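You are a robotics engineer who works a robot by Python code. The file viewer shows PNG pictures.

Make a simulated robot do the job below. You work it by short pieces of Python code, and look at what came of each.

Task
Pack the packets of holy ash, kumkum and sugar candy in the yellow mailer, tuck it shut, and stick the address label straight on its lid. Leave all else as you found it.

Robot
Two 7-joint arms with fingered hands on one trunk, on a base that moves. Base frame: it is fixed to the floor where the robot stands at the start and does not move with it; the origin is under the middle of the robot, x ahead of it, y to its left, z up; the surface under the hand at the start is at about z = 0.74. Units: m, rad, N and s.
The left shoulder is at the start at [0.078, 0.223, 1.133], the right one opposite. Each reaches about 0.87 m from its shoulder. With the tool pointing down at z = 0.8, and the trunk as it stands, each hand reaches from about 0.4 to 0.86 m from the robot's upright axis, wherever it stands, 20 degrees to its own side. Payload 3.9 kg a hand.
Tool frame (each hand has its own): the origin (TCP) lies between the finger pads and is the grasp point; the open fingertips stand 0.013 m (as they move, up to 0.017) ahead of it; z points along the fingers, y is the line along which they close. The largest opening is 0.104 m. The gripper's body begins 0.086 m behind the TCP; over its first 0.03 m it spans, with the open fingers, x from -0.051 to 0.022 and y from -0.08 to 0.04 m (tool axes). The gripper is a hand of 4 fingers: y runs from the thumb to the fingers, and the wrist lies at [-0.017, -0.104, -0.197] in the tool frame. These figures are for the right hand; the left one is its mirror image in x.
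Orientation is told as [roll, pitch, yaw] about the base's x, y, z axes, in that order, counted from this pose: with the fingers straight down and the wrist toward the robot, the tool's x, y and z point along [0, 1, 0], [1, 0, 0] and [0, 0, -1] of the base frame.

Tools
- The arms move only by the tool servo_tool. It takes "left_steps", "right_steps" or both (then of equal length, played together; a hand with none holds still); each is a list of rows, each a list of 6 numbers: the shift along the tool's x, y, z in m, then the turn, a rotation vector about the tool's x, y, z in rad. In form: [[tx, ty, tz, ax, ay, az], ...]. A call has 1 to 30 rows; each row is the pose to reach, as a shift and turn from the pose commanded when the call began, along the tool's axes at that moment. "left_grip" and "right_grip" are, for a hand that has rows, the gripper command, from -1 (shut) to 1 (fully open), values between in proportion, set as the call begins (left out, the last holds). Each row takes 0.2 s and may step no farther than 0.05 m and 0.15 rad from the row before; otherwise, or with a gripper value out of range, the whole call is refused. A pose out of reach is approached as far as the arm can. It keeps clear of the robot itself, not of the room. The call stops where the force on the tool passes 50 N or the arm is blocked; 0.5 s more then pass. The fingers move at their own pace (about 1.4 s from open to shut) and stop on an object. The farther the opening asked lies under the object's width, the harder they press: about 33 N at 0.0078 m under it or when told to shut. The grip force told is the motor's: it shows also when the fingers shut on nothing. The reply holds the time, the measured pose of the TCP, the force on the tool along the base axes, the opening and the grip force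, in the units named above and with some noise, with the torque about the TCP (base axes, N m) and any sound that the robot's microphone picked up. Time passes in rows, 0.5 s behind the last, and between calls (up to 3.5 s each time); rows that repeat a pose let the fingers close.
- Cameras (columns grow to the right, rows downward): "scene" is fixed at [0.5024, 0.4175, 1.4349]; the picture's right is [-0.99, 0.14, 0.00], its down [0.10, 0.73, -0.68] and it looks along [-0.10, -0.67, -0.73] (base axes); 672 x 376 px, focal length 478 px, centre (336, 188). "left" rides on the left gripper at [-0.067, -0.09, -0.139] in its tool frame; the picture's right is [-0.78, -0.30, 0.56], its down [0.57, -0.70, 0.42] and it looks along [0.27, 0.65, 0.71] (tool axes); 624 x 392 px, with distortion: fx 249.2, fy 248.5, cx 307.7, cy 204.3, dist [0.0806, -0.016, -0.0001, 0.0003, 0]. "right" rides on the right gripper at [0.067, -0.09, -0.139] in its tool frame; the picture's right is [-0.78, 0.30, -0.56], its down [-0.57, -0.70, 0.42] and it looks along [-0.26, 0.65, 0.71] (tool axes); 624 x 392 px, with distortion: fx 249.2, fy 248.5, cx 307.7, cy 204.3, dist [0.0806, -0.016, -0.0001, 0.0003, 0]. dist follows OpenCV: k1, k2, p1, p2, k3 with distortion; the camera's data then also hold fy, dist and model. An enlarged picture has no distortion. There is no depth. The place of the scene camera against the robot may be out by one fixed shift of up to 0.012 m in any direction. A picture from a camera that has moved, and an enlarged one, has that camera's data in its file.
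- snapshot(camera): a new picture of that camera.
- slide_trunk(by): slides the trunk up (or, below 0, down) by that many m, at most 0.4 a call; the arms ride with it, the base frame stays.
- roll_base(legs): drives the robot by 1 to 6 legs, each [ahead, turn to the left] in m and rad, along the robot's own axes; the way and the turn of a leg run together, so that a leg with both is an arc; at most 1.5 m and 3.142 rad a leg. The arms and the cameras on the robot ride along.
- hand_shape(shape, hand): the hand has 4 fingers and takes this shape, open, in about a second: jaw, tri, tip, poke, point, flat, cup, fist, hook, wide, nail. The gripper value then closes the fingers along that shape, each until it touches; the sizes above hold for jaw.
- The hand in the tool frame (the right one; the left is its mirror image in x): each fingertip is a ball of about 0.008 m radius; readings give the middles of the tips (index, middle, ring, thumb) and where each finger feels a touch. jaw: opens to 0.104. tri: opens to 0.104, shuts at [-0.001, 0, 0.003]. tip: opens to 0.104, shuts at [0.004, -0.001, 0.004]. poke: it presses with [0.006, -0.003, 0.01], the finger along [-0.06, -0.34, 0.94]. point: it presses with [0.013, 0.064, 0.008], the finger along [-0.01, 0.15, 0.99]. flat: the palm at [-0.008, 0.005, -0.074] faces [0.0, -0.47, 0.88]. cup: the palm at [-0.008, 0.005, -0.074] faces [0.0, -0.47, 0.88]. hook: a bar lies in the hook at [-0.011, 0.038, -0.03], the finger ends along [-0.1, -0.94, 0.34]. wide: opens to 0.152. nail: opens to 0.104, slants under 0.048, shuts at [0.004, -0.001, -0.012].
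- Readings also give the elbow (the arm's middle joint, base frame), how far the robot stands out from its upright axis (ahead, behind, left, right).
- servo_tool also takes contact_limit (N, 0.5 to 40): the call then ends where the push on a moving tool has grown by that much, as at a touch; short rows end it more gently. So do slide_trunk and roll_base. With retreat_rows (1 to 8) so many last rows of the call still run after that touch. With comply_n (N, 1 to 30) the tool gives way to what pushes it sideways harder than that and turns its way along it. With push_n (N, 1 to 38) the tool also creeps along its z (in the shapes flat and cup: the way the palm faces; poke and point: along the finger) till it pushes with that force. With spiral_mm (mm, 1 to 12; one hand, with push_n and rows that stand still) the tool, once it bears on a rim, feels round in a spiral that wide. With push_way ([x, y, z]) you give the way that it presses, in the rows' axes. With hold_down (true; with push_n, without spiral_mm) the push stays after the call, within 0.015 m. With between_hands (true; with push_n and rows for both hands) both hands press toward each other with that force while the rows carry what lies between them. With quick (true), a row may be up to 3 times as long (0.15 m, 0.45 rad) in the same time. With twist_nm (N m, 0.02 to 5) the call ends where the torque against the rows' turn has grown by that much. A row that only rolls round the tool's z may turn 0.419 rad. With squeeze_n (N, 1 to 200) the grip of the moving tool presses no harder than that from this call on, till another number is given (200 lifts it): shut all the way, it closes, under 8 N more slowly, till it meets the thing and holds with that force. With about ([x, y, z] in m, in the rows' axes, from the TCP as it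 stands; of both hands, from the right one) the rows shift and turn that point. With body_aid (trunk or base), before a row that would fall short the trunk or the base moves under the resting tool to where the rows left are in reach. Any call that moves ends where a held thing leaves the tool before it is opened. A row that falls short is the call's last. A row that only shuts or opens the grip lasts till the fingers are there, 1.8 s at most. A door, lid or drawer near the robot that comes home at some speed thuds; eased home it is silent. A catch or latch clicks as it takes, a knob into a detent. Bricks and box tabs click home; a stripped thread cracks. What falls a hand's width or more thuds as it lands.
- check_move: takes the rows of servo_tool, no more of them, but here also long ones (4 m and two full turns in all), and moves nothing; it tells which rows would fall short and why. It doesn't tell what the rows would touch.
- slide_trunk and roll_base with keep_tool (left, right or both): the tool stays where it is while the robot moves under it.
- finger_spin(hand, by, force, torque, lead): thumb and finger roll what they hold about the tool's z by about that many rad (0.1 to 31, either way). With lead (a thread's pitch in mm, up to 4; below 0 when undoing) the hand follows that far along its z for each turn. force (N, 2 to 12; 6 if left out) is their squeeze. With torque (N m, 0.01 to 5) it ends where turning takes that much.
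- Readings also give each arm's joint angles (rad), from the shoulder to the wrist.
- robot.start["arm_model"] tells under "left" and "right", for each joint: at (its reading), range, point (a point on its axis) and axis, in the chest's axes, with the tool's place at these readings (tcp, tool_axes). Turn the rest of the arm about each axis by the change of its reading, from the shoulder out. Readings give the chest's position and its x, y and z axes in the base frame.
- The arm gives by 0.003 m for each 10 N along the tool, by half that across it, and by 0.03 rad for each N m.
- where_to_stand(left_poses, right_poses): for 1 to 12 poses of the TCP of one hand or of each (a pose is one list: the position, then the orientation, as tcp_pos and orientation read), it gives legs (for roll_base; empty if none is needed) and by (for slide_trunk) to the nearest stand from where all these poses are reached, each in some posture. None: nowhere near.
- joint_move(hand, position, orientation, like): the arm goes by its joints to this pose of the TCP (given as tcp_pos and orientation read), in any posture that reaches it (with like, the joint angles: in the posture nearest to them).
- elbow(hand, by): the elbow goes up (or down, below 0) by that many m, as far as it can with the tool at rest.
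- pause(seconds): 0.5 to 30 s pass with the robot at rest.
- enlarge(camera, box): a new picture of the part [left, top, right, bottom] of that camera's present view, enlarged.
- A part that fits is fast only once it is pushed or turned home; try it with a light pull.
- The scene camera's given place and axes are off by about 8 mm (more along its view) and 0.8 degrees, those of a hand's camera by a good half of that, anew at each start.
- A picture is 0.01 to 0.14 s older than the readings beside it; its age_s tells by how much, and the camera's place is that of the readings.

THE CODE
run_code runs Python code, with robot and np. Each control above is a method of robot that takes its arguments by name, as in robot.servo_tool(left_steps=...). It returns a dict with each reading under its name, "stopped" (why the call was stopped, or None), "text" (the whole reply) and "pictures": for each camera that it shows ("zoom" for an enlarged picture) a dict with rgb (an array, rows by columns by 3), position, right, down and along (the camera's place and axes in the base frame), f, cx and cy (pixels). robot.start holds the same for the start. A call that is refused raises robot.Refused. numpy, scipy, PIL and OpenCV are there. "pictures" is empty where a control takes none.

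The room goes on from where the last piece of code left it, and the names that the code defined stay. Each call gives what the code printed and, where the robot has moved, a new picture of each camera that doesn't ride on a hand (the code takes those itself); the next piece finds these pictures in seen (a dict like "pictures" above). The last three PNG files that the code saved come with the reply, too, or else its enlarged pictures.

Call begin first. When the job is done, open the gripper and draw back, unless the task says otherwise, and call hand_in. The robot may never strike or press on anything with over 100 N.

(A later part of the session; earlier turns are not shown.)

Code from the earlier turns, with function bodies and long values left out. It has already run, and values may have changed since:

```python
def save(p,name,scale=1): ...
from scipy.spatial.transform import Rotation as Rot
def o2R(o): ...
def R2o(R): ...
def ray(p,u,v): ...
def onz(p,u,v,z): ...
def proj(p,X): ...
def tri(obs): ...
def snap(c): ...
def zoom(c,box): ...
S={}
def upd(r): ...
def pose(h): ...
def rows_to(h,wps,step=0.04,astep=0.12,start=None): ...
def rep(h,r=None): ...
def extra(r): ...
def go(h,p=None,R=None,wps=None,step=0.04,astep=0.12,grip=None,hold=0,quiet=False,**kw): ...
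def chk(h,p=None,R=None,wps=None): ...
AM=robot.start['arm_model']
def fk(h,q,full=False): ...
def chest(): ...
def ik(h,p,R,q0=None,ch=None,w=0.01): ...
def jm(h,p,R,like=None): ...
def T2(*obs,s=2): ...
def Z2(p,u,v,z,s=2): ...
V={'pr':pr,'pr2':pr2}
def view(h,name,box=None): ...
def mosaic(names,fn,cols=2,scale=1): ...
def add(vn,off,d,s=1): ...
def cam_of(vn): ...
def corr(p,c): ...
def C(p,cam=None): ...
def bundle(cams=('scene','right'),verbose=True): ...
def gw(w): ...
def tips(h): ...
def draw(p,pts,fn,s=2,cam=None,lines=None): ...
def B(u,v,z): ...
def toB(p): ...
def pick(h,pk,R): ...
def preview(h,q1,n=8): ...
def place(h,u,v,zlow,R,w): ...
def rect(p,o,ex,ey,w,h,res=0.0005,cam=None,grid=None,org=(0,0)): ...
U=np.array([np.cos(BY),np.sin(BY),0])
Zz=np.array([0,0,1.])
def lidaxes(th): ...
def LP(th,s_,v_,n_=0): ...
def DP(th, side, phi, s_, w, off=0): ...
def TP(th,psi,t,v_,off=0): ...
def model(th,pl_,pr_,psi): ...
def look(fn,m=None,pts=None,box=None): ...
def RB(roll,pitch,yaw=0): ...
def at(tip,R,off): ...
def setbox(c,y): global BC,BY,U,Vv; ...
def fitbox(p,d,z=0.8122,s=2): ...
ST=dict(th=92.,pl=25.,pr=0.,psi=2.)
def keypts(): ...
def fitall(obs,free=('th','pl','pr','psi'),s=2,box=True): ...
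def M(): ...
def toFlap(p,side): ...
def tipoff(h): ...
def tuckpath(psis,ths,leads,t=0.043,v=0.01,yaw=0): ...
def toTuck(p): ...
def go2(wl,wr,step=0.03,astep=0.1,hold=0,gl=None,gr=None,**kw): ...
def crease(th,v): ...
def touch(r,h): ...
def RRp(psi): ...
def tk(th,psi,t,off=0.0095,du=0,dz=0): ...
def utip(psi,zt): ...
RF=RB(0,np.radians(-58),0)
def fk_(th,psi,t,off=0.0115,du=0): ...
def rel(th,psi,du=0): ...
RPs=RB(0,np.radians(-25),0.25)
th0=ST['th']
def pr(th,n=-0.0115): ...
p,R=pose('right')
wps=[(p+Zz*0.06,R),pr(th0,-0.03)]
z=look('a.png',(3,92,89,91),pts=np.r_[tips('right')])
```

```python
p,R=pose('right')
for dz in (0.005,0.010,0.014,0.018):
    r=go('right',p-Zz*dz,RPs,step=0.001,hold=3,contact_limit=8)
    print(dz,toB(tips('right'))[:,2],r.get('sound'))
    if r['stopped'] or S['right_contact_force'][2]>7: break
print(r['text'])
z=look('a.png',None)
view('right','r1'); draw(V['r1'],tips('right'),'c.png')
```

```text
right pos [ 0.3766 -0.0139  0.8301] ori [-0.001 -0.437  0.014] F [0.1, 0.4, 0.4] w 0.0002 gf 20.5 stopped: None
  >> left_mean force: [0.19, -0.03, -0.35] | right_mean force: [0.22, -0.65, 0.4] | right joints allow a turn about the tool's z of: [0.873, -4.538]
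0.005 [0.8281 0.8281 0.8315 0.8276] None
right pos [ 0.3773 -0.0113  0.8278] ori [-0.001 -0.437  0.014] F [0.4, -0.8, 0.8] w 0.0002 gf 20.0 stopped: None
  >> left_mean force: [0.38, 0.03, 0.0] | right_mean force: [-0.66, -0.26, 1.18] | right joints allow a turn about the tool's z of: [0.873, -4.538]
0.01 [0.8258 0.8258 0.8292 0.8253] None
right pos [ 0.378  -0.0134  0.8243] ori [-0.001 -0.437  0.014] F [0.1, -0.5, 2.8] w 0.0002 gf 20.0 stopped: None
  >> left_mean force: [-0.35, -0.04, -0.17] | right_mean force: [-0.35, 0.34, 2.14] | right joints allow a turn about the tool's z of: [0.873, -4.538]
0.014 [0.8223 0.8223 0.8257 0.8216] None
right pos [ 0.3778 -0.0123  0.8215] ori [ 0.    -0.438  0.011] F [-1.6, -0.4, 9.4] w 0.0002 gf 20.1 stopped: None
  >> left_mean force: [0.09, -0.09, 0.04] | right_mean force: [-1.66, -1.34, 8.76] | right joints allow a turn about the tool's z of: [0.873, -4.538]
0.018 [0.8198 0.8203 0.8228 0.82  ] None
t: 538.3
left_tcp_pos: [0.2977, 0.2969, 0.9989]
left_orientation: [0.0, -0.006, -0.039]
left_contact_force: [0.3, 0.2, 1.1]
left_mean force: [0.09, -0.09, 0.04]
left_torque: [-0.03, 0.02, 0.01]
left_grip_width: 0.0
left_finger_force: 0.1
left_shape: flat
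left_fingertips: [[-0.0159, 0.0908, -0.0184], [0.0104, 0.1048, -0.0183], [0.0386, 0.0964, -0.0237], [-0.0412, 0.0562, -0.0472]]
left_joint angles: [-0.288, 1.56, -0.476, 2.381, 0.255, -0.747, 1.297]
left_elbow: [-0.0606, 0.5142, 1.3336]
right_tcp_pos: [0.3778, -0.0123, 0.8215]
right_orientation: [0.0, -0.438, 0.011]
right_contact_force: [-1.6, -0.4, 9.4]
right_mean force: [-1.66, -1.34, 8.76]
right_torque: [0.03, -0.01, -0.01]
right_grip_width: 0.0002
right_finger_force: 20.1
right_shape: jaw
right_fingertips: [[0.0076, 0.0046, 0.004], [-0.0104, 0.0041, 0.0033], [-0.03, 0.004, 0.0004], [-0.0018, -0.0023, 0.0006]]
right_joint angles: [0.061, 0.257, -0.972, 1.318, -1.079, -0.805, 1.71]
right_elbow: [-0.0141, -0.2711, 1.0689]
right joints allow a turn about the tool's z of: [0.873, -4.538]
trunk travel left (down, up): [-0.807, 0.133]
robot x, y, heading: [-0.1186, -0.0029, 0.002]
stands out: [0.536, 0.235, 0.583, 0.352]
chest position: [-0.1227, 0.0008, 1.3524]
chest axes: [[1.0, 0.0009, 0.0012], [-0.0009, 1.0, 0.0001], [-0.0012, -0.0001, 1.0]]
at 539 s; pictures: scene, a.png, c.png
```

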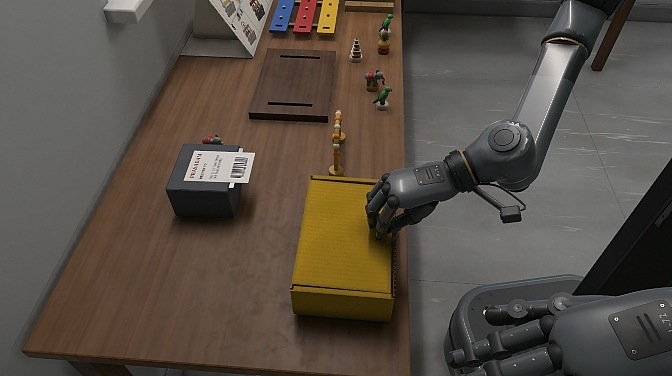

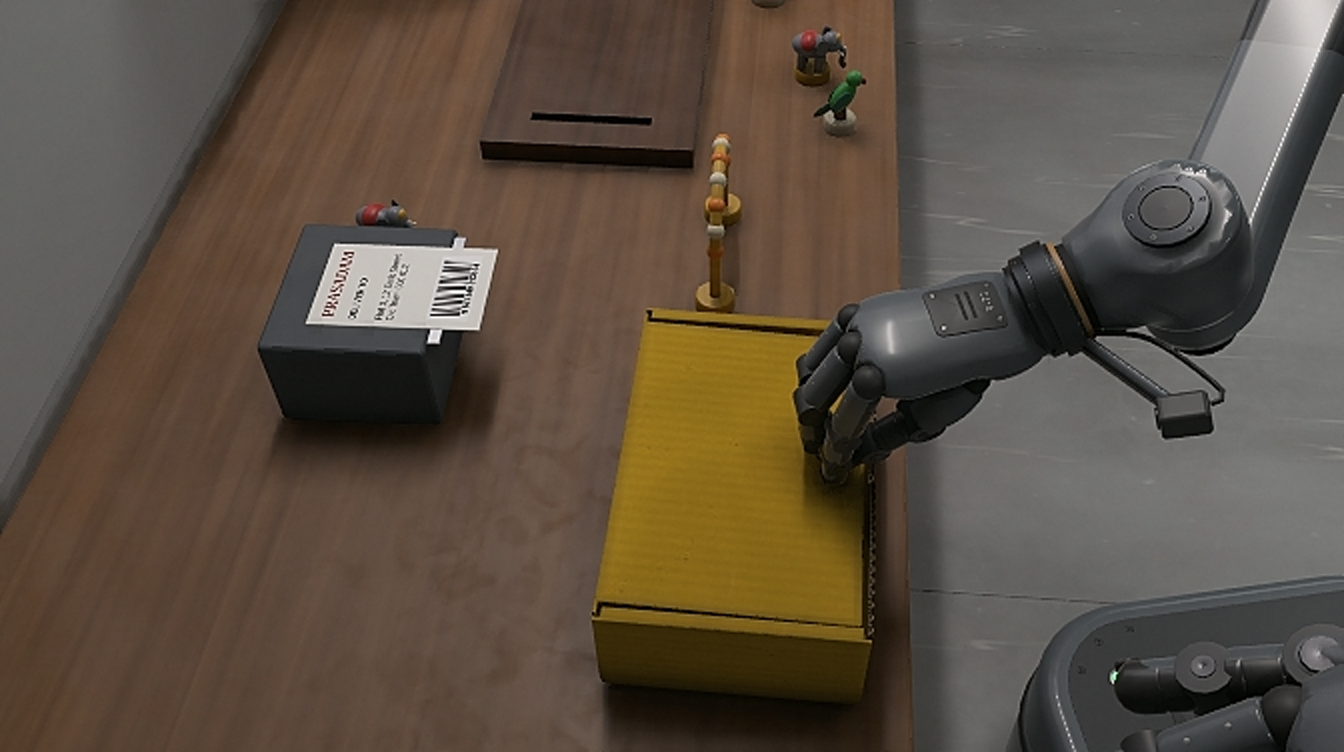

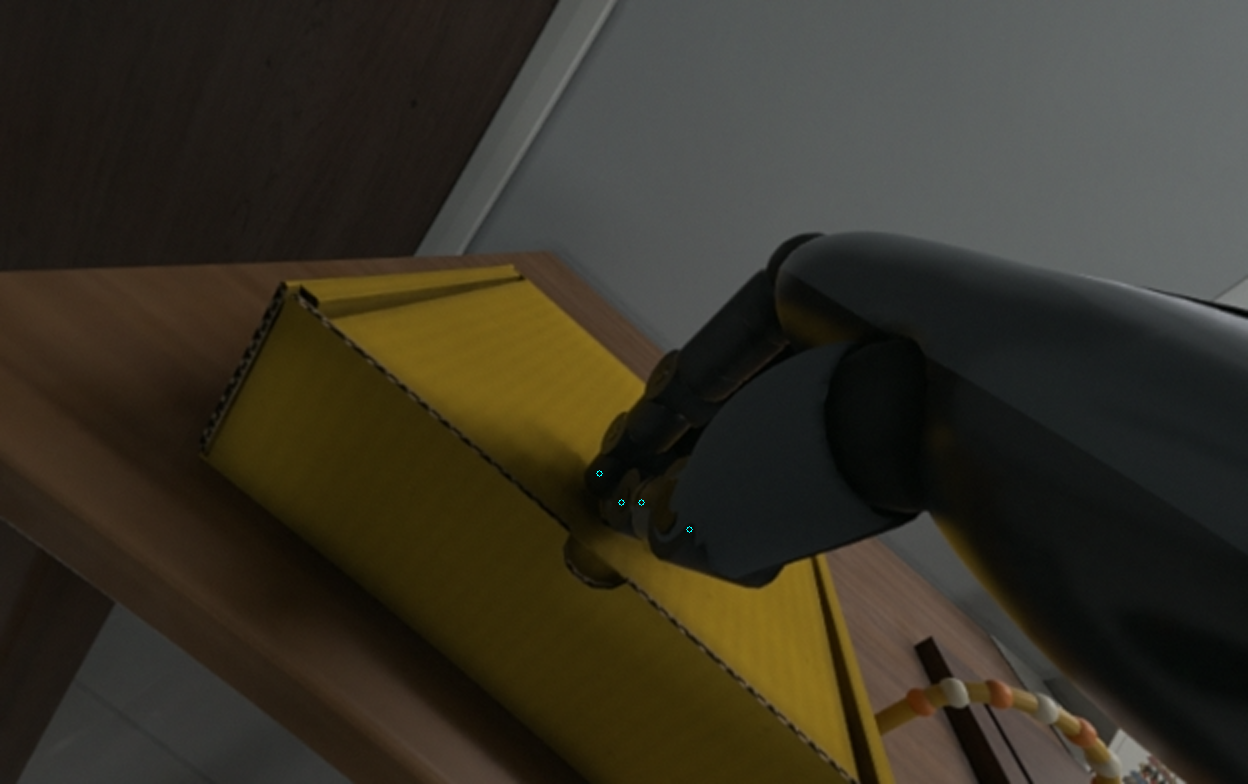

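```python
r=upd(robot.pause(seconds=3)); rep('right'); extra(r)
p,R=pose('right')
go('right',wps=[(p+Zz*0.012,R)],step=0.002)
go('right',wps=[(p+Zz*0.04,R),(B(-0.13,0.0,0.85),RB(0,np.radians(-40),0.2))],step=0.02)
view('right','r1',box=[60,100,460,352]); save(V['r1z'],'b.png',2)
r=upd(robot.pause(seconds=20)); extra(r)
z=look('a.png',None,box=[260,150,440,330])
view('right','r2',box=[60,100,460,352]); save(V['r2z'],'c.png',2)
```

```text
right pos [ 0.3778 -0.0123  0.8215] ori [ 0.    -0.438  0.011] F [-2.1, -1.5, 8.5] w 0.0002 gf 19.8 stopped: None
  >> left_mean force: [-0.08, 0.01, -0.04] | right_mean force: [-2.13, -1.38, 8.65]
right pos [ 0.3778 -0.0102  0.8302] ori [-0.001 -0.436  0.012] F [0.4, 0.3, -0.2] w 0.0002 gf 20.4 stopped: None
  >> right joints allow a turn about the tool's z of: [0.873, -4.538]
right pos [ 0.3024 -0.002   0.8508] ori [ 0.011 -0.698 -0.038] F [0.0, -0.7, 0.4] w 0.0002 gf 20.0 stopped: None
  >> right joints allow a turn about the tool's z of: [0.873, -3.142]
  >> left_mean force: [0.0, 0.04, 0.07] | right_mean force: [-0.03, -0.06, 0.02]
at 566 s; pictures: scene, b.png, a.png, c.png
```

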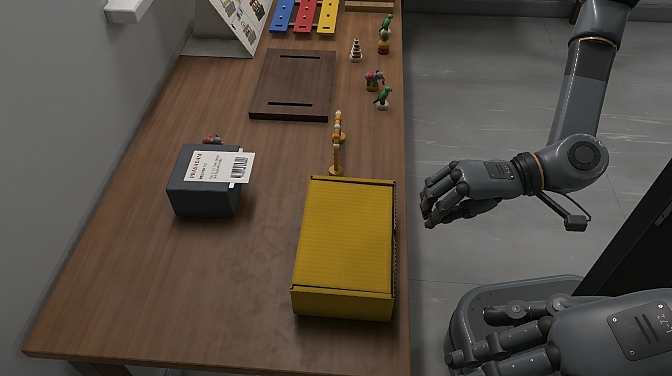

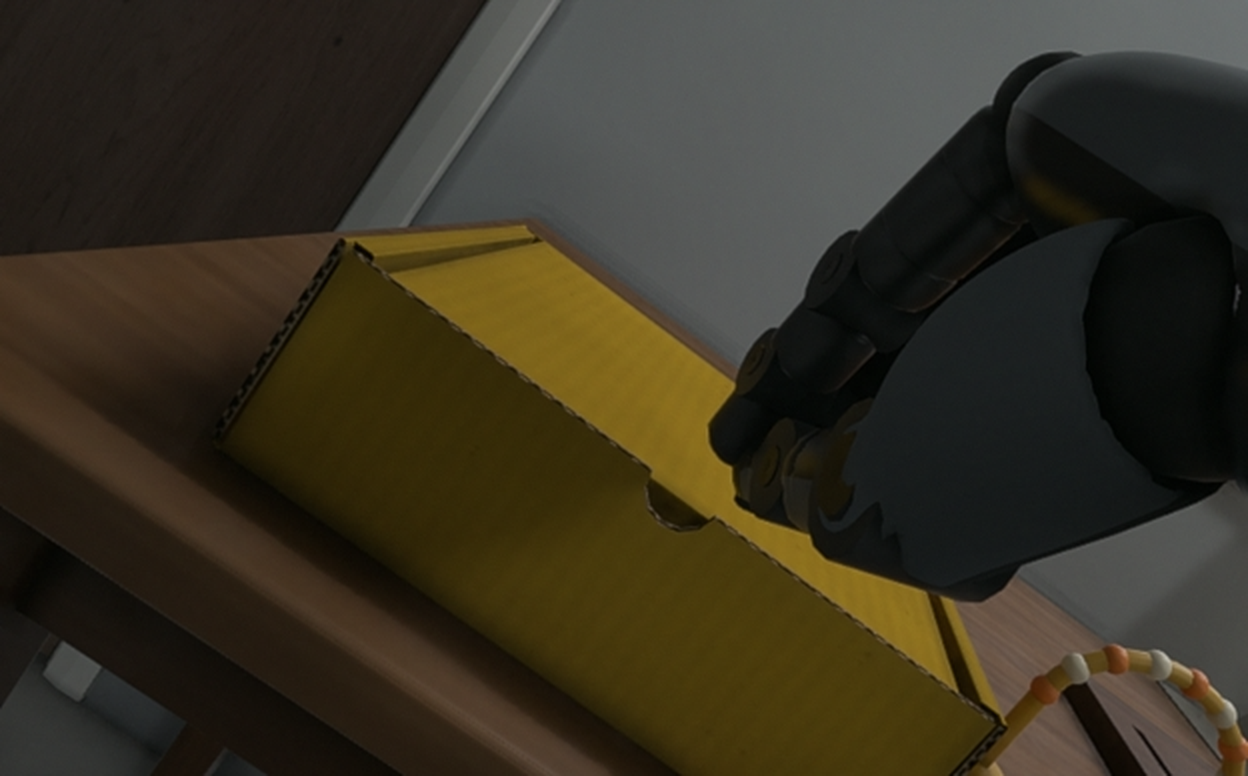

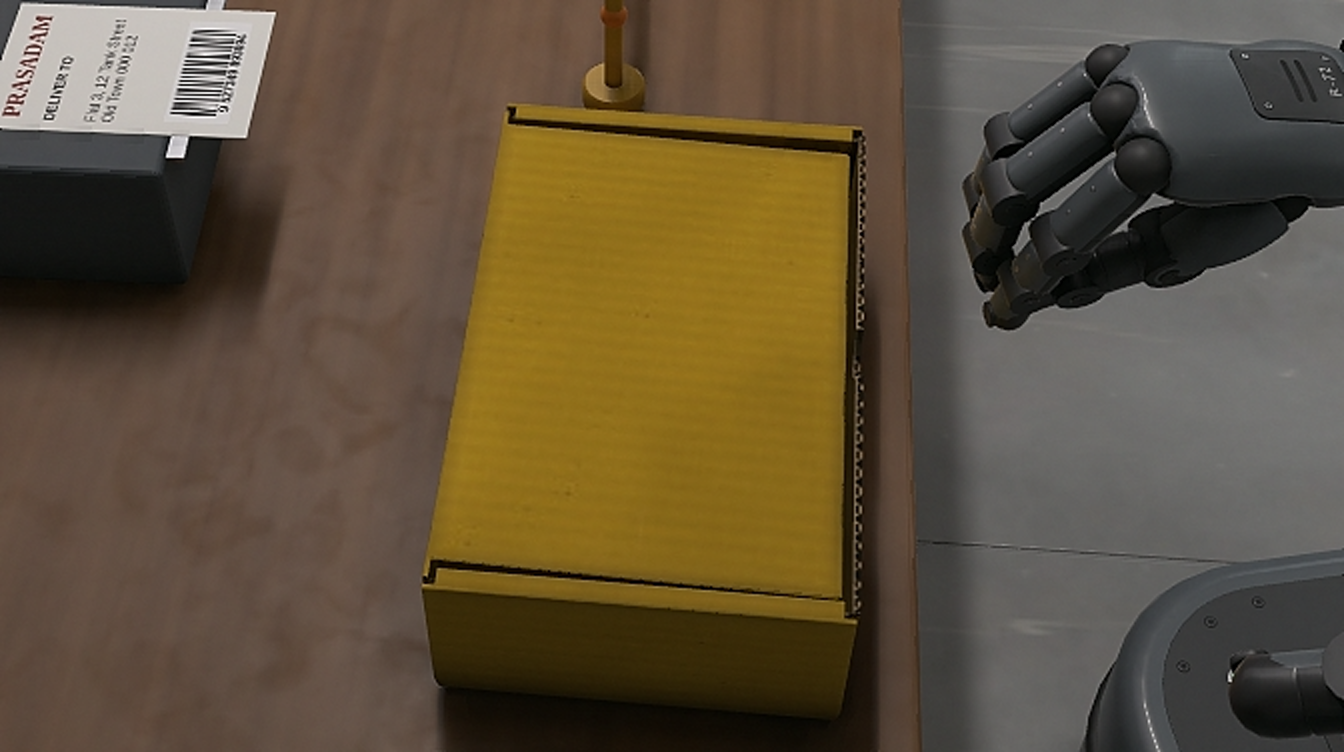

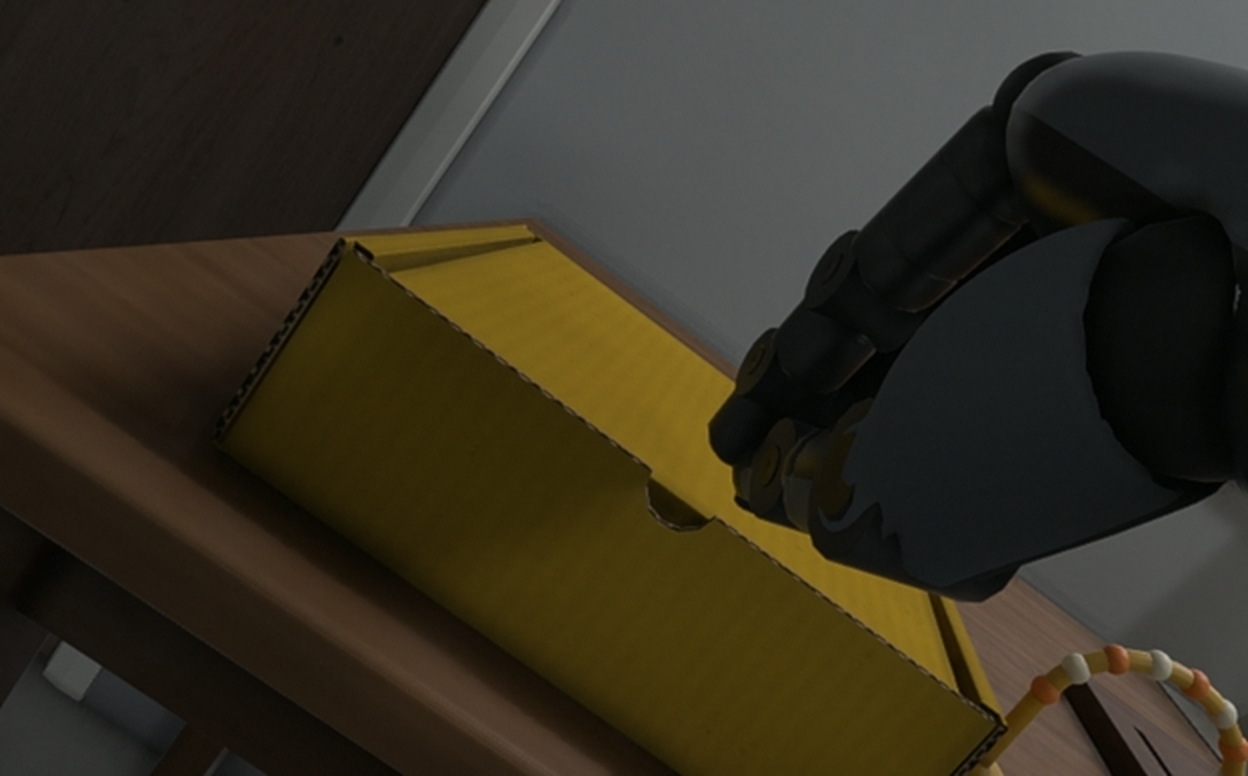

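```python
fitall([(z,{'FL':(857,619),'BL':(423,583),'BR':(507,104),'FR':(864,130)})],free=())
ST.update(th=-1.3,psi=90)
zl=look('a.png',None,box=[165,125,275,225])
LY=-0.19
Lc=np.array([0.579,-0.192,0.814]); LU=np.array([np.cos(LY),np.sin(LY),0]); LV=np.array([-np.sin(LY),np.cos(LY),0])
for pit in (-40,-50):
    Rg=o2R([0,np.radians(pit),LY])
    chk('right',wps=[(B(-0.1,-0.02,0.92),None),(Lc-LU*0.05+Zz*0.07,Rg),(Lc+LU*0.012,Rg)])
Rv=o2R([0,np.radians(-30),LY-0.3])
go('right',wps=[(B(-0.1,-0.02,0.92),None),(np.array([0.50,-0.20,0.90]),Rv)],step=0.03)
view('right','lab1',box=[130,90,370,240]); save(V['lab1'],'b.png',2); save(V['lab1z'],'c.png',2)
```

```text
box [ 0.4296 -0.0305] -0.2386 moved [-0.0365 -0.0043] -0.8 {'th': 19.2, 'pl': 92, 'pr': 89, 'psi': 94.1} res mm [-1.2  0.5  1.   0.5  1.6 -0.1 -1.3 -0.9]
every row is in reach
right fingertips at the last pose, as now bent (base frame): [[0.599, -0.189, 0.813], [0.595, -0.207, 0.813], [0.589, -0.225, 0.816], [0.59, -0.197, 0.812]]
right hand would fall short: row 5 (row 5: the arm is stretched; short by 0.018 m and 0.0 rad; the last pose is in reach with the trunk moved by -0.1 m; with body_aid the robot looks for a place from which the rows are in reach)
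right fingertips at the last pose, as now bent (base frame): [[0.599, -0.189, 0.814], [0.595, -0.207, 0.814], [0.588, -0.225, 0.817], [0.591, -0.197, 0.811]]
right pos [ 0.5025 -0.2001  0.9001] ori [-0.002 -0.527 -0.493] F [0.2, -0.9, -0.1] w 0.0002 gf 20.0 stopped: None
  >> right joints allow a turn about the tool's z of: [1.92, -2.269]
at 569 s; pictures: scene, a.png, b.png, c.png
```

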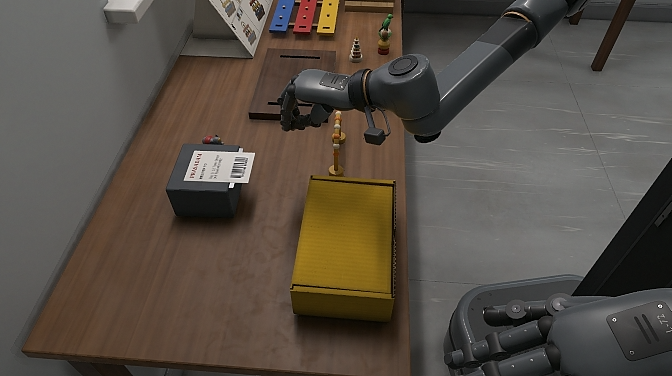

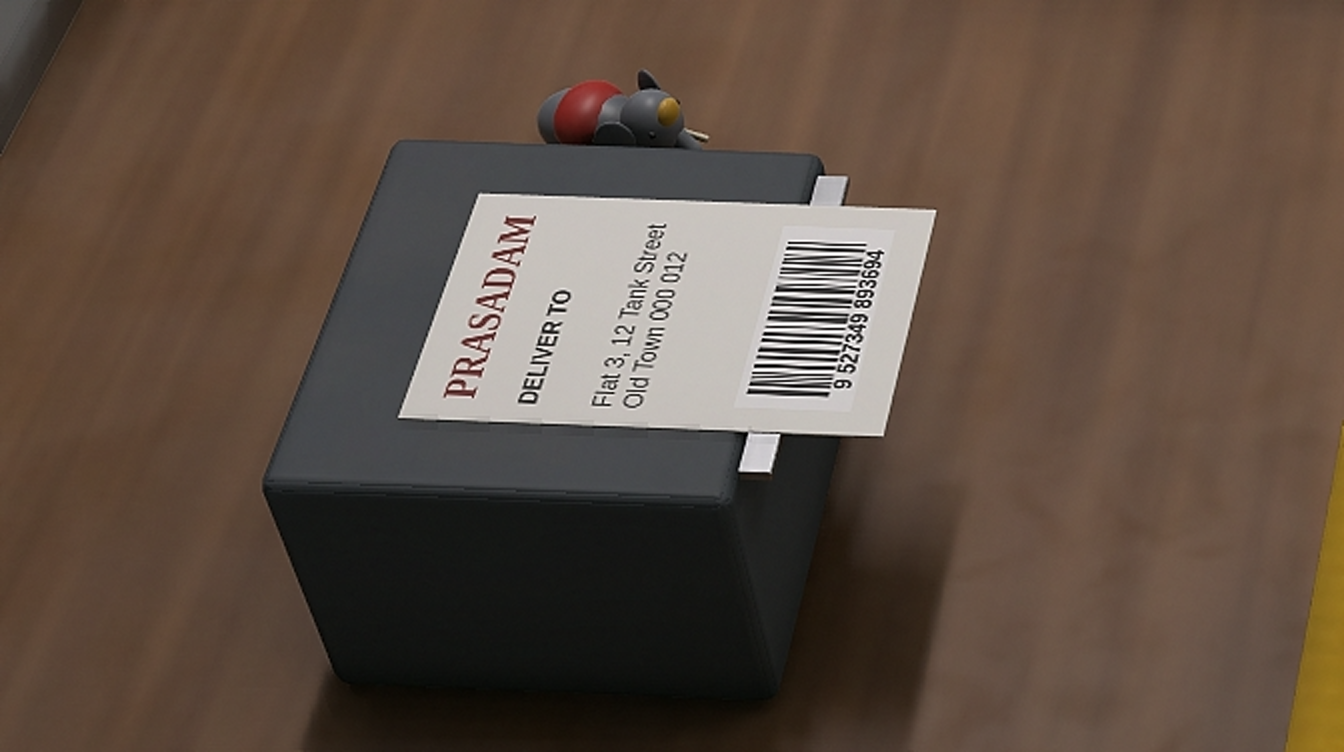

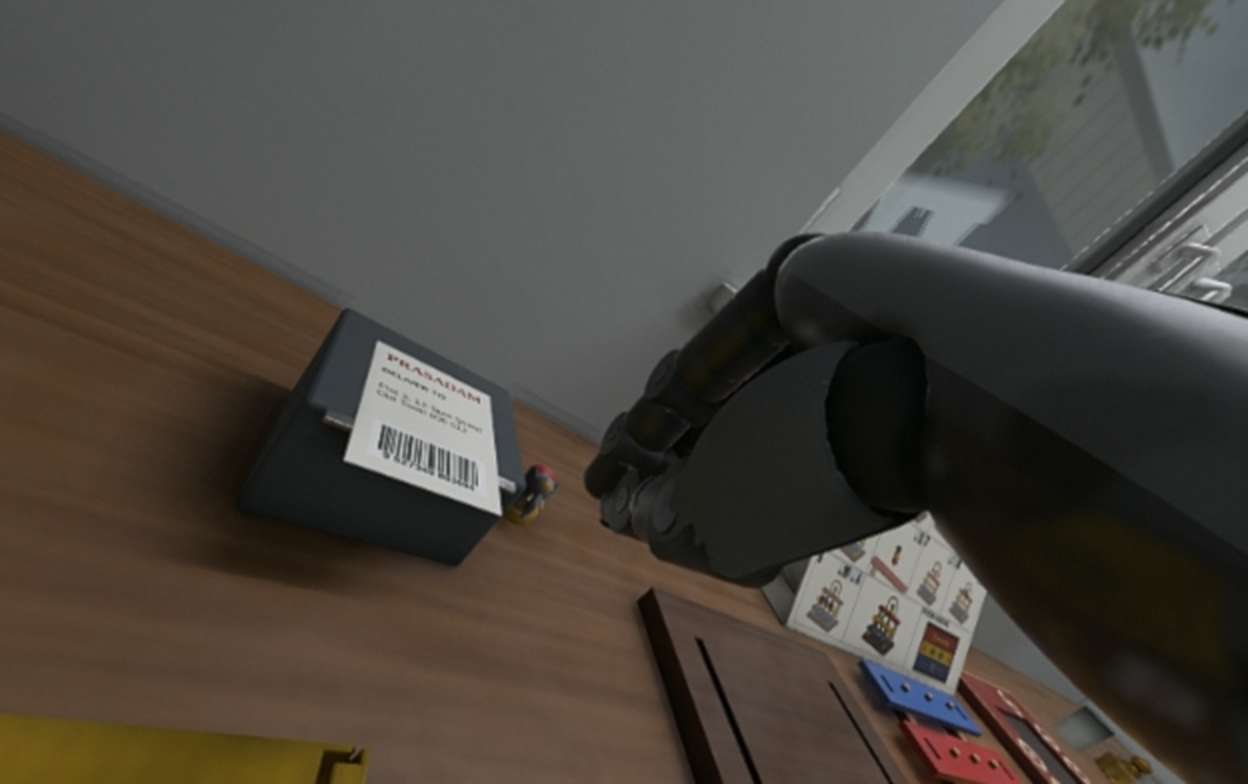

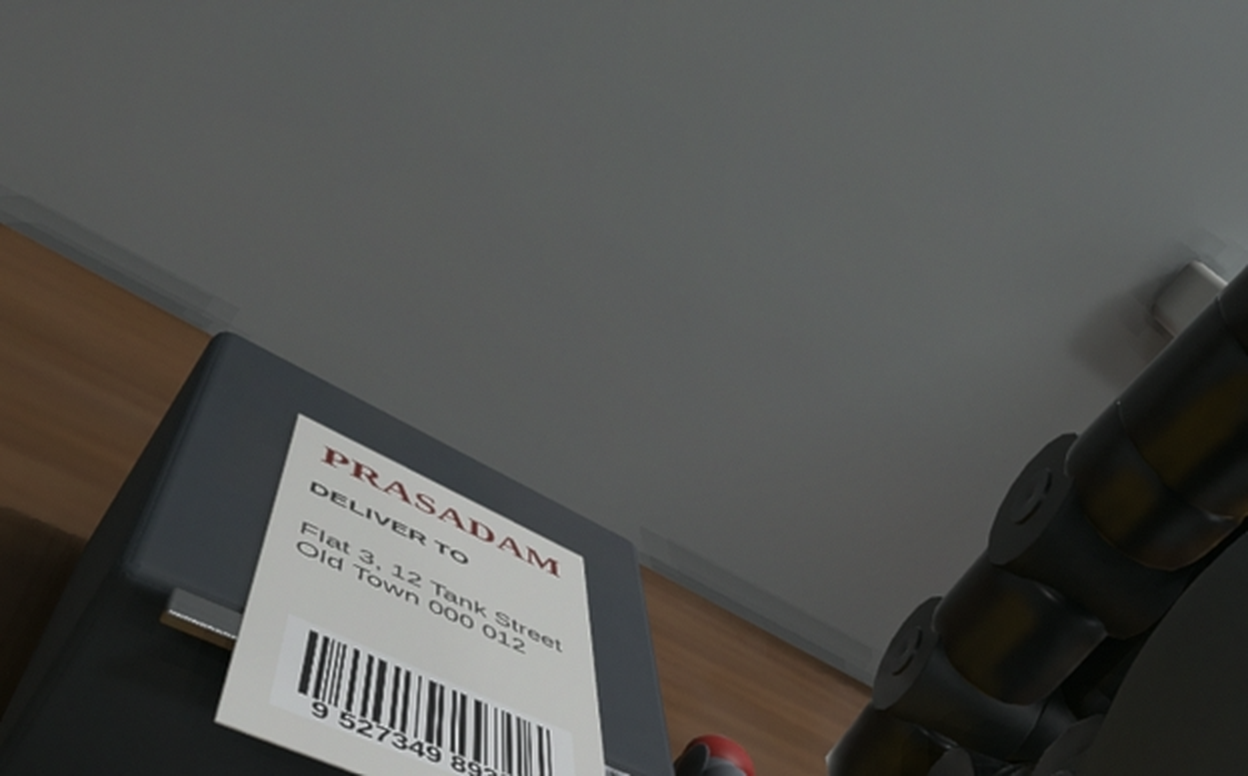

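```python
cs,cr=C(zl),C(V['lab1'])
obs={'FL':((398,417),(378,341)),'FR':((478,193),(490,397)),'NR':((937,210),(501,516)),'NL':((883,436),(343,459)),'barL':((772,474),(322,423)),'barR':((850,177),(516,485))}
LB={}
for k,(a,b) in obs.items():
    LB[k]=T2((cs,*a),(cr,*b)); print(k,LB[k])
r=upd(robot.hand_shape(shape='tri',hand='right'))
p,R=pose('right')
go('right',p,R,grip=gw(0.036),hold=6)
print(S['right_fingertips'])
z=look('a.png',None,pts=tips('right'),box=[250,40,440,170])
print(S['trunk travel left (down, up)'])
```

```text
FL (array([ 0.6984, -0.1777,  0.8144]), [0.0001, 0.0001])
FR (array([ 0.684, -0.253,  0.814]), [0.0004, 0.0004])
NR (array([ 0.5716, -0.2303,  0.8138]), [0.0, 0.0])
NL (array([ 0.5863, -0.1545,  0.8149]), [0.0002, 0.0002])
barL (array([ 0.6122, -0.1489,  0.8111]), [0.0009, 0.0009])
barR (array([ 0.5922, -0.242 ,  0.8181]), [0.001, 0.001])
right pos [ 0.5027 -0.2001  0.8999] ori [-0.002 -0.526 -0.492] F [0.3, -0.3, 0.2] w 0.0345 gf 0.0 stopped: None
  >> left_mean force: [-0.06, 0.05, -0.02] | right_mean force: [0.11, -0.11, -0.04] | right joints allow a turn about the tool's z of: [1.92, -2.269]
[[0.008, 0.025, 0.0038], [-0.0112, 0.0254, 0.0042], [-0.0292, -0.007, -0.0533], [-0.0002, -0.0265, 0.0037]]
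[-0.807, 0.133]
at 573 s; pictures: scene, a.png
```

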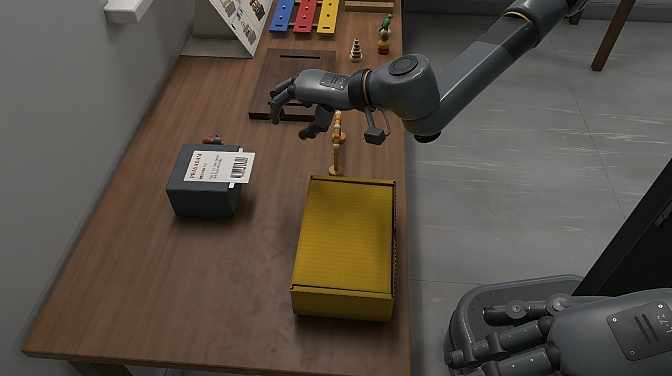

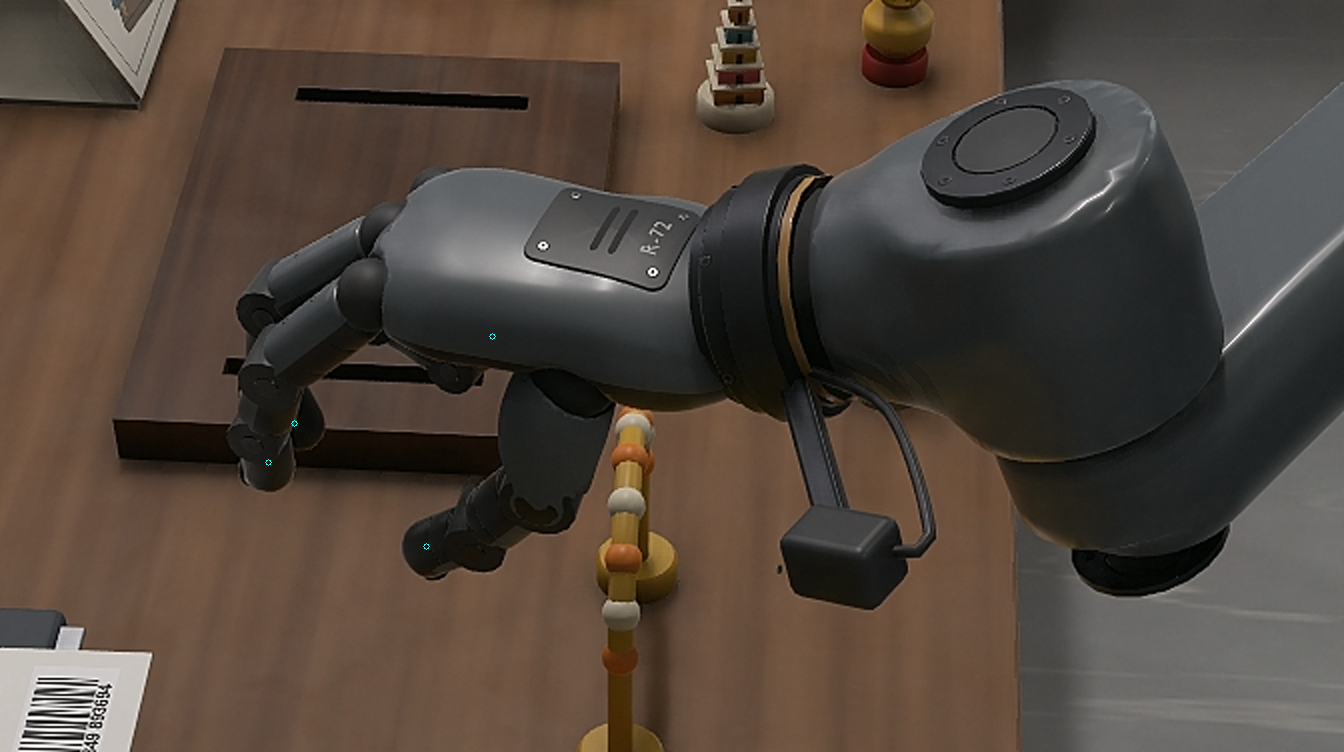

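```python
def arm(h,q=None,ch=None):
    q=S[h+'_joint angles'] if q is None else q
    cp,cR=ch or chest(); m=AM[h]; T=np.eye(4); pts=[];ax=[]
    for i in range(7):
        a=np.array(m['axis'][i]);a/=np.linalg.norm(a);pt=np.array(m['point'][i])
        pts.append(cR@(T@np.r_[pt,1])[:3]+cp); ax.append(cR@T[:3,:3]@a)
        Ri=Rot.from_rotvec(a*(q[i]-m['at'][i])).as_matrix(); Ti=np.eye(4);Ti[:3,:3]=Ri;Ti[:3,3]=pt-Ri@pt; T=T@Ti
    return np.array(pts),np.array(ax)
pts,ax=arm('right'); print(pts,ax[5])
draw(z,[pts[5]+ax[5]*s for s in(-0.09,-0.06,-0.03,0,0.03,0.06,0.09)]+[pts[6]],'a.png',lines=[[pts[3],pts[4],pts[5],pts[6],pose('right')[0]]])
LN=(LB['NL'][0]+LB['NR'][0])/2; LF=(LB['FL'][0]+LB['FR'][0])/2
LU=(LF-LN);LU[2]=0;LU/=np.linalg.norm(LU); LY=np.arctan2(LU[1],LU[0]); LV=np.cross(Zz,LU); print(LN,LY)
cp,cR=chest()
for dz in (0,-0.06):
  for pit in(-35,-40,-45):
    q,e1,e2=ik('right',LN+LU*0.011+Zz*0.005,o2R([0,np.radians(pit),LY]),ch=(cp+Zz*dz,cR))
    P_,A_=arm('right',q,(cp+Zz*dz,cR))
    print(dz,pit,q,round(e1,4),'wrist',toB(P_[5]),'axis',A_[5],'elbow',P_[3])
```

```text
[[-0.0515 -0.1536  1.3538]
 [-0.0477 -0.2231  1.3541]
 [-0.0319 -0.246   1.2719]
 [ 0.0283 -0.2812  1.0796]
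 [ 0.1158 -0.2373  1.0229]
 [ 0.3272 -0.1244  1.0165]
 [ 0.3718 -0.1485  0.9953]] [ 0.378  -0.1102  0.9192]
[ 0.5789 -0.1924  0.8144] -0.20155145443902345
0 -35 [ 0.5886  0.2788 -0.9632  0.4802 -1.2839 -0.595   2.4777] 0.0 wrist [-0.0033 -0.1457  0.9206] axis [0.3443 0.7336 0.586 ] elbow [ 0.1344 -0.261   1.1278]
0 -40 [ 0.6253  0.2432 -1.0634  0.3624 -1.3643 -0.6816  2.6647] 0.0 wrist [-0.0114 -0.146   0.9029] axis [0.2791 0.8498 0.4472] elbow [ 0.1405 -0.2477  1.1306]
0 -45 [ 0.6911  0.1241 -1.1892  0.092  -1.4336 -0.7626  2.9057] 0.0002 wrist [-0.0179 -0.1463  0.8848] axis [0.2265 0.9461 0.2314] elbow [ 0.1486 -0.209   1.1361]
-0.06 -35 [ 0.4376  0.3558 -0.7335  0.8845 -1.1102 -0.5966  2.0086] 0.0 wrist [-0.0033 -0.1457  0.9205] axis [0.3591 0.3594 0.8613] elbow [ 0.1002 -0.2937  1.0527]
-0.06 -40 [ 0.4667  0.3803 -0.8247  0.8298 -1.238  -0.6616  2.22  ] 0.0 wrist [-0.0113 -0.146   0.9029] axis [0.2966 0.5565 0.7761] elbow [ 0.1065 -0.2976  1.0576]
-0.06 -45 [ 0.5008  0.3846 -0.9124  0.7588 -1.331  -0.7445  2.392 ] 0.0 wrist [-0.0178 -0.1463  0.8846] axis [0.2395 0.6981 0.6747] elbow [ 0.1138 -0.2959  1.0618]
at 573 s; pictures: a.png
```

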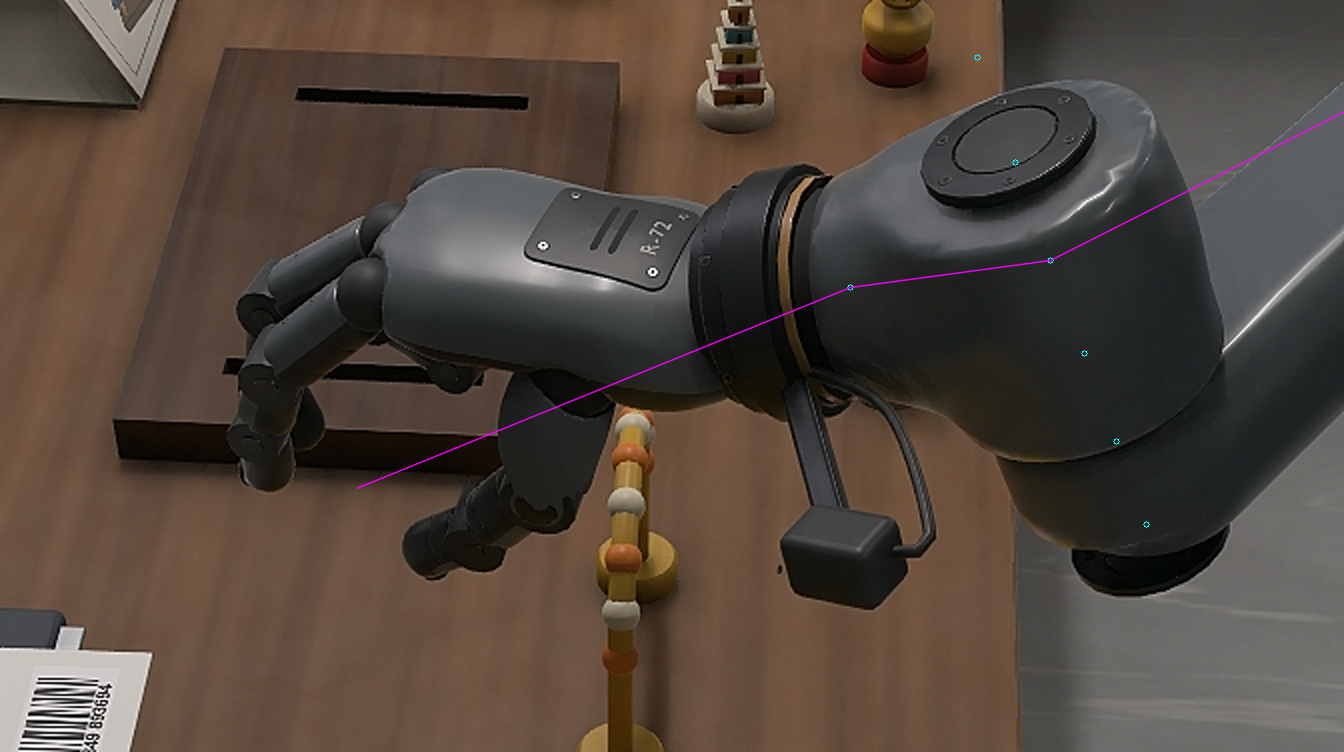

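```python
cp,cR=chest(); ch=(cp-Zz*0.07,cR)
ARCH=[np.array([0.4195,-0.2265,z_]) for z_ in np.linspace(0.75,0.81,5)]+[np.array([0.399,-0.325,z_]) for z_ in np.linspace(0.75,0.81,5)]+[np.array([0.4195,-0.2265,0.795])+np.array([-0.0205,-0.0985,0])*(1-np.cos(a))/2+Zz*0.05*np.sin(a) for a in np.linspace(0,np.pi,9)]
ARCH=np.array(ARCH)
def wclear(h,q=None,ch=None):
    P_,A_=arm(h,q,ch); s6=-1 if h=='right' else 1
    out=[]
    sp=[(P_[5]+A_[5]*s,0.043) for s in np.linspace(-0.07,0.005,6)]+[(P_[5]+(P_[6]-P_[5])*s,0.04) for s in (0.5,1,1.5)]+[(P_[5]-A_[5]*0.06*(1-s)+(P_[4]-P_[5])*s,0.04) for s in np.linspace(0,1,6)]
    da=min(np.linalg.norm(ARCH-c,axis=1).min()-r_-0.006 for c,r_ in sp)
    db=min(np.linalg.norm(np.maximum(np.abs(toB(c)-[0,0,0.777])-[0.0745,0.1165,0.037],0))-r_ for c,r_ in sp)
    return round(da,3),round(db,3)
qf=np.array([0.5,0.38,-0.91,0.8,-1.33+np.pi,0.74,2.39-np.pi])
Rg=o2R([0,np.radians(-45),LY])
for nm,p_,R_ in [('hover',LN-LU*0.04+Zz*0.12,Rg),('pre',LN-LU*0.015+Zz*0.03,Rg),('pinch',LN+LU*0.014+Zz*0.005,Rg),('lift',LN+LU*0.0+Zz*0.1,o2R([0,np.radians(-60),LY])),('place',B(-0.045,0,0.85),RB(0,np.radians(-70),0))]:
    q,e1,e2=ik('right',p_,R_,q0=qf,ch=ch); P_,A_=arm('right',q,ch)
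    print(nm,q,round(e1,4),'wrist',toB(P_[5]),'axis',A_[5],'elbow',P_[3],wclear('right',q,ch))
    if nm=='hover': qh=q
```

```text
hover [ 0.5029  0.8073 -0.8767  1.7788  2.5792  1.0717 -1.5432] 0.0 wrist [-0.0688 -0.1482  0.9995] axis [-0.1417  0.0008 -0.9899] elbow [ 0.1025 -0.4031  1.1098] (np.float64(0.122), np.float64(0.136))
pre [ 0.4767  0.5932 -0.8809  1.4144  2.3286  0.9124 -1.3715] 0.0 wrist [-0.0438 -0.1472  0.9095] axis [-0.1732 -0.1666 -0.9707] elbow [ 0.1051 -0.3531  1.0719] (np.float64(0.047), np.float64(0.048))
pinch [ 0.5311  0.4833 -0.8604  1.1806  2.2286  0.8189 -1.2765] 0.0 wrist [-0.0148 -0.1462  0.8845] axis [-0.1885 -0.2575 -0.9477] elbow [ 0.1219 -0.322   1.0674] (np.float64(0.033), np.float64(0.025))
lift [ 0.4153  0.5611 -0.8006  1.4796  1.9934  0.9591 -1.2734] 0.0 wrist [-0.0384 -0.147   0.9222] axis [ 0.0556 -0.3105 -0.949 ] elbow [ 0.0909 -0.3487  1.0604] (np.float64(0.073), np.float64(0.065))
place [ 0.1377  0.1534 -1.1061  1.3607  1.4101  1.4321 -1.2239] 0.0 wrist [-0.2655 -0.0168  0.8191] axis [ 0.1869 -0.3954 -0.8993] elbow [ 0.0034 -0.2397  0.9985] (np.float64(0.24), np.float64(0.076))
at 573 s; pictures: none, as the robot has not moved
```

```python
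go('right',np.array([0.50,-0.19,1.07]),Rg,step=0.04)
r=upd(robot.slide_trunk(by=-0.07)); rep('right'); rep('left'); extra(r)
ph=LN-LU*0.04+Zz*0.19
q,e1,e2=ik('right',ph,Rg,q0=qh); print(q,e1)
preview('right',q)
q0=np.array(S['right_joint angles'])
print([wclear('right',q0+(q-q0)*s) for s in np.linspace(0,1,6)])
```

```text
right pos [ 0.4972 -0.1882  1.0704] ori [-0.001 -0.782 -0.205] F [-0.5, -0.6, 0.6] w 0.0345 gf 0.1 stopped: None
  >> right joints allow a turn about the tool's z of: [1.222, -2.094]
right pos [ 0.4971 -0.1869  1.0005] ori [ 0.    -0.782 -0.207] F [-0.2, 0.5, -0.3] w 0.0345 gf 0.1 stopped: None
left pos [0.2991 0.2984 0.9286] ori [-0.002 -0.006 -0.039] F [0.0, -0.2, -0.9] w 0.0 gf 0.1 stopped: None
[ 0.5556  0.9031 -0.8051  1.9233  2.7553  1.1319 -1.6643] 1.341588250723333e-06
0.0 [ 0.4965 -0.1881  1.0002] [ 0.0004 -0.7828 -0.2068] elbow [ 0.0032 -0.3544  1.03  ]
0.12 [ 0.5015 -0.1307  0.97  ] [-0.0217 -0.6084  0.1802] elbow [ 0.0195 -0.3646  1.0395]
0.25 [ 0.4946 -0.0743  0.975 ] [ 0.0454 -0.636   0.4904] elbow [ 0.0351 -0.3744  1.0502]
0.38 [ 0.4897 -0.0352  1.0092] [ 0.0991 -0.8262  0.6804] elbow [ 0.0499 -0.3836  1.0622]
0.5 [ 0.4975 -0.0245  1.0563] [ 0.1474 -1.0759  0.6805] elbow [ 0.0639 -0.3923  1.0754]
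0.62 [ 0.5206 -0.0448  1.0934] [ 0.3424 -1.259   0.3519] elbow [ 0.0768 -0.4005  1.0896]
0.75 [ 0.5493 -0.0885  1.0991] [ 0.5828 -1.2565 -0.1543] elbow [ 0.0887 -0.4081  1.1047]
0.88 [ 0.5631 -0.1405  1.0651] [ 0.3781 -1.0908 -0.2743] elbow [ 0.0993 -0.4153  1.1207]
1.0 [ 0.5397 -0.1844  1.0044] [ 0.     -0.7854 -0.2016] elbow [ 0.1085 -0.422   1.1375]
[(np.float64(0.184), np.float64(0.149)), (np.float64(0.182), np.float64(0.172)), (np.float64(0.187), np.float64(0.199)), (np.float64(0.172), np.float64(0.198)), (np.float64(0.178), np.float64(0.192)), (np.float64(0.186), np.float64(0.206))]
at 576 s; pictures: scene
```

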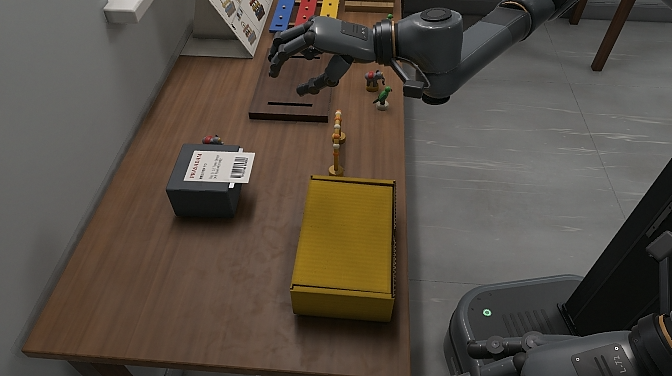

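```python
q0=np.array(S['right_joint angles']); print(q0)
like=q0.copy(); like[4]+=np.pi; like[5]*=-1; like[6]-=np.pi
like[4]=min(like[4],2.5)
q,e1,e2=ik('right',ph,Rg,q0=like); print(q,e1)
jm('right',ph,Rg,like=q)
print(wclear('right'))
go('right',LN-LU*0.035+Zz*0.09,Rg,step=0.025)
print(S['right_joint angles'],wclear('right'))
z=look('a.png',None,pts=tips('right'),box=[190,60,480,240])
view('right','lab2'); draw(V['lab2'],np.r_[tips('right'),[LB[k][0] for k in('FL','FR','NL','NR')]],'b.png')
```

```text
[ 0.101  0.532 -0.609  1.817 -0.894 -0.892  1.449]
[ 0.2986  0.6616 -0.481   1.9254  2.6639  0.9707 -1.9632] 2.4215980784785383e-06
right pos [ 0.5405 -0.1835  1.0047] ori [ 0.    -0.786 -0.2  ] F [-1.1, -0.2, 0.0] w 0.0344 gf 0.1 stopped: None
[0.305, 0.675, -0.492, 1.927, 2.667, 0.977, -1.95] [0.0638, -0.3838, 1.071]
(np.float64(0.186), np.float64(0.206))
right pos [ 0.5443 -0.185   0.9028] ori [ 0.001 -0.786 -0.202] F [0.4, 0.4, 0.2] w 0.0344 gf 0.1 stopped: None
  >> right joints allow a turn about the tool's z of: [2.094, -5.585]
[0.264, 0.559, -0.581, 1.689, 2.384, 0.843, -1.721] (np.float64(0.095), np.float64(0.106))
at 583 s; pictures: scene, a.png, b.png
```

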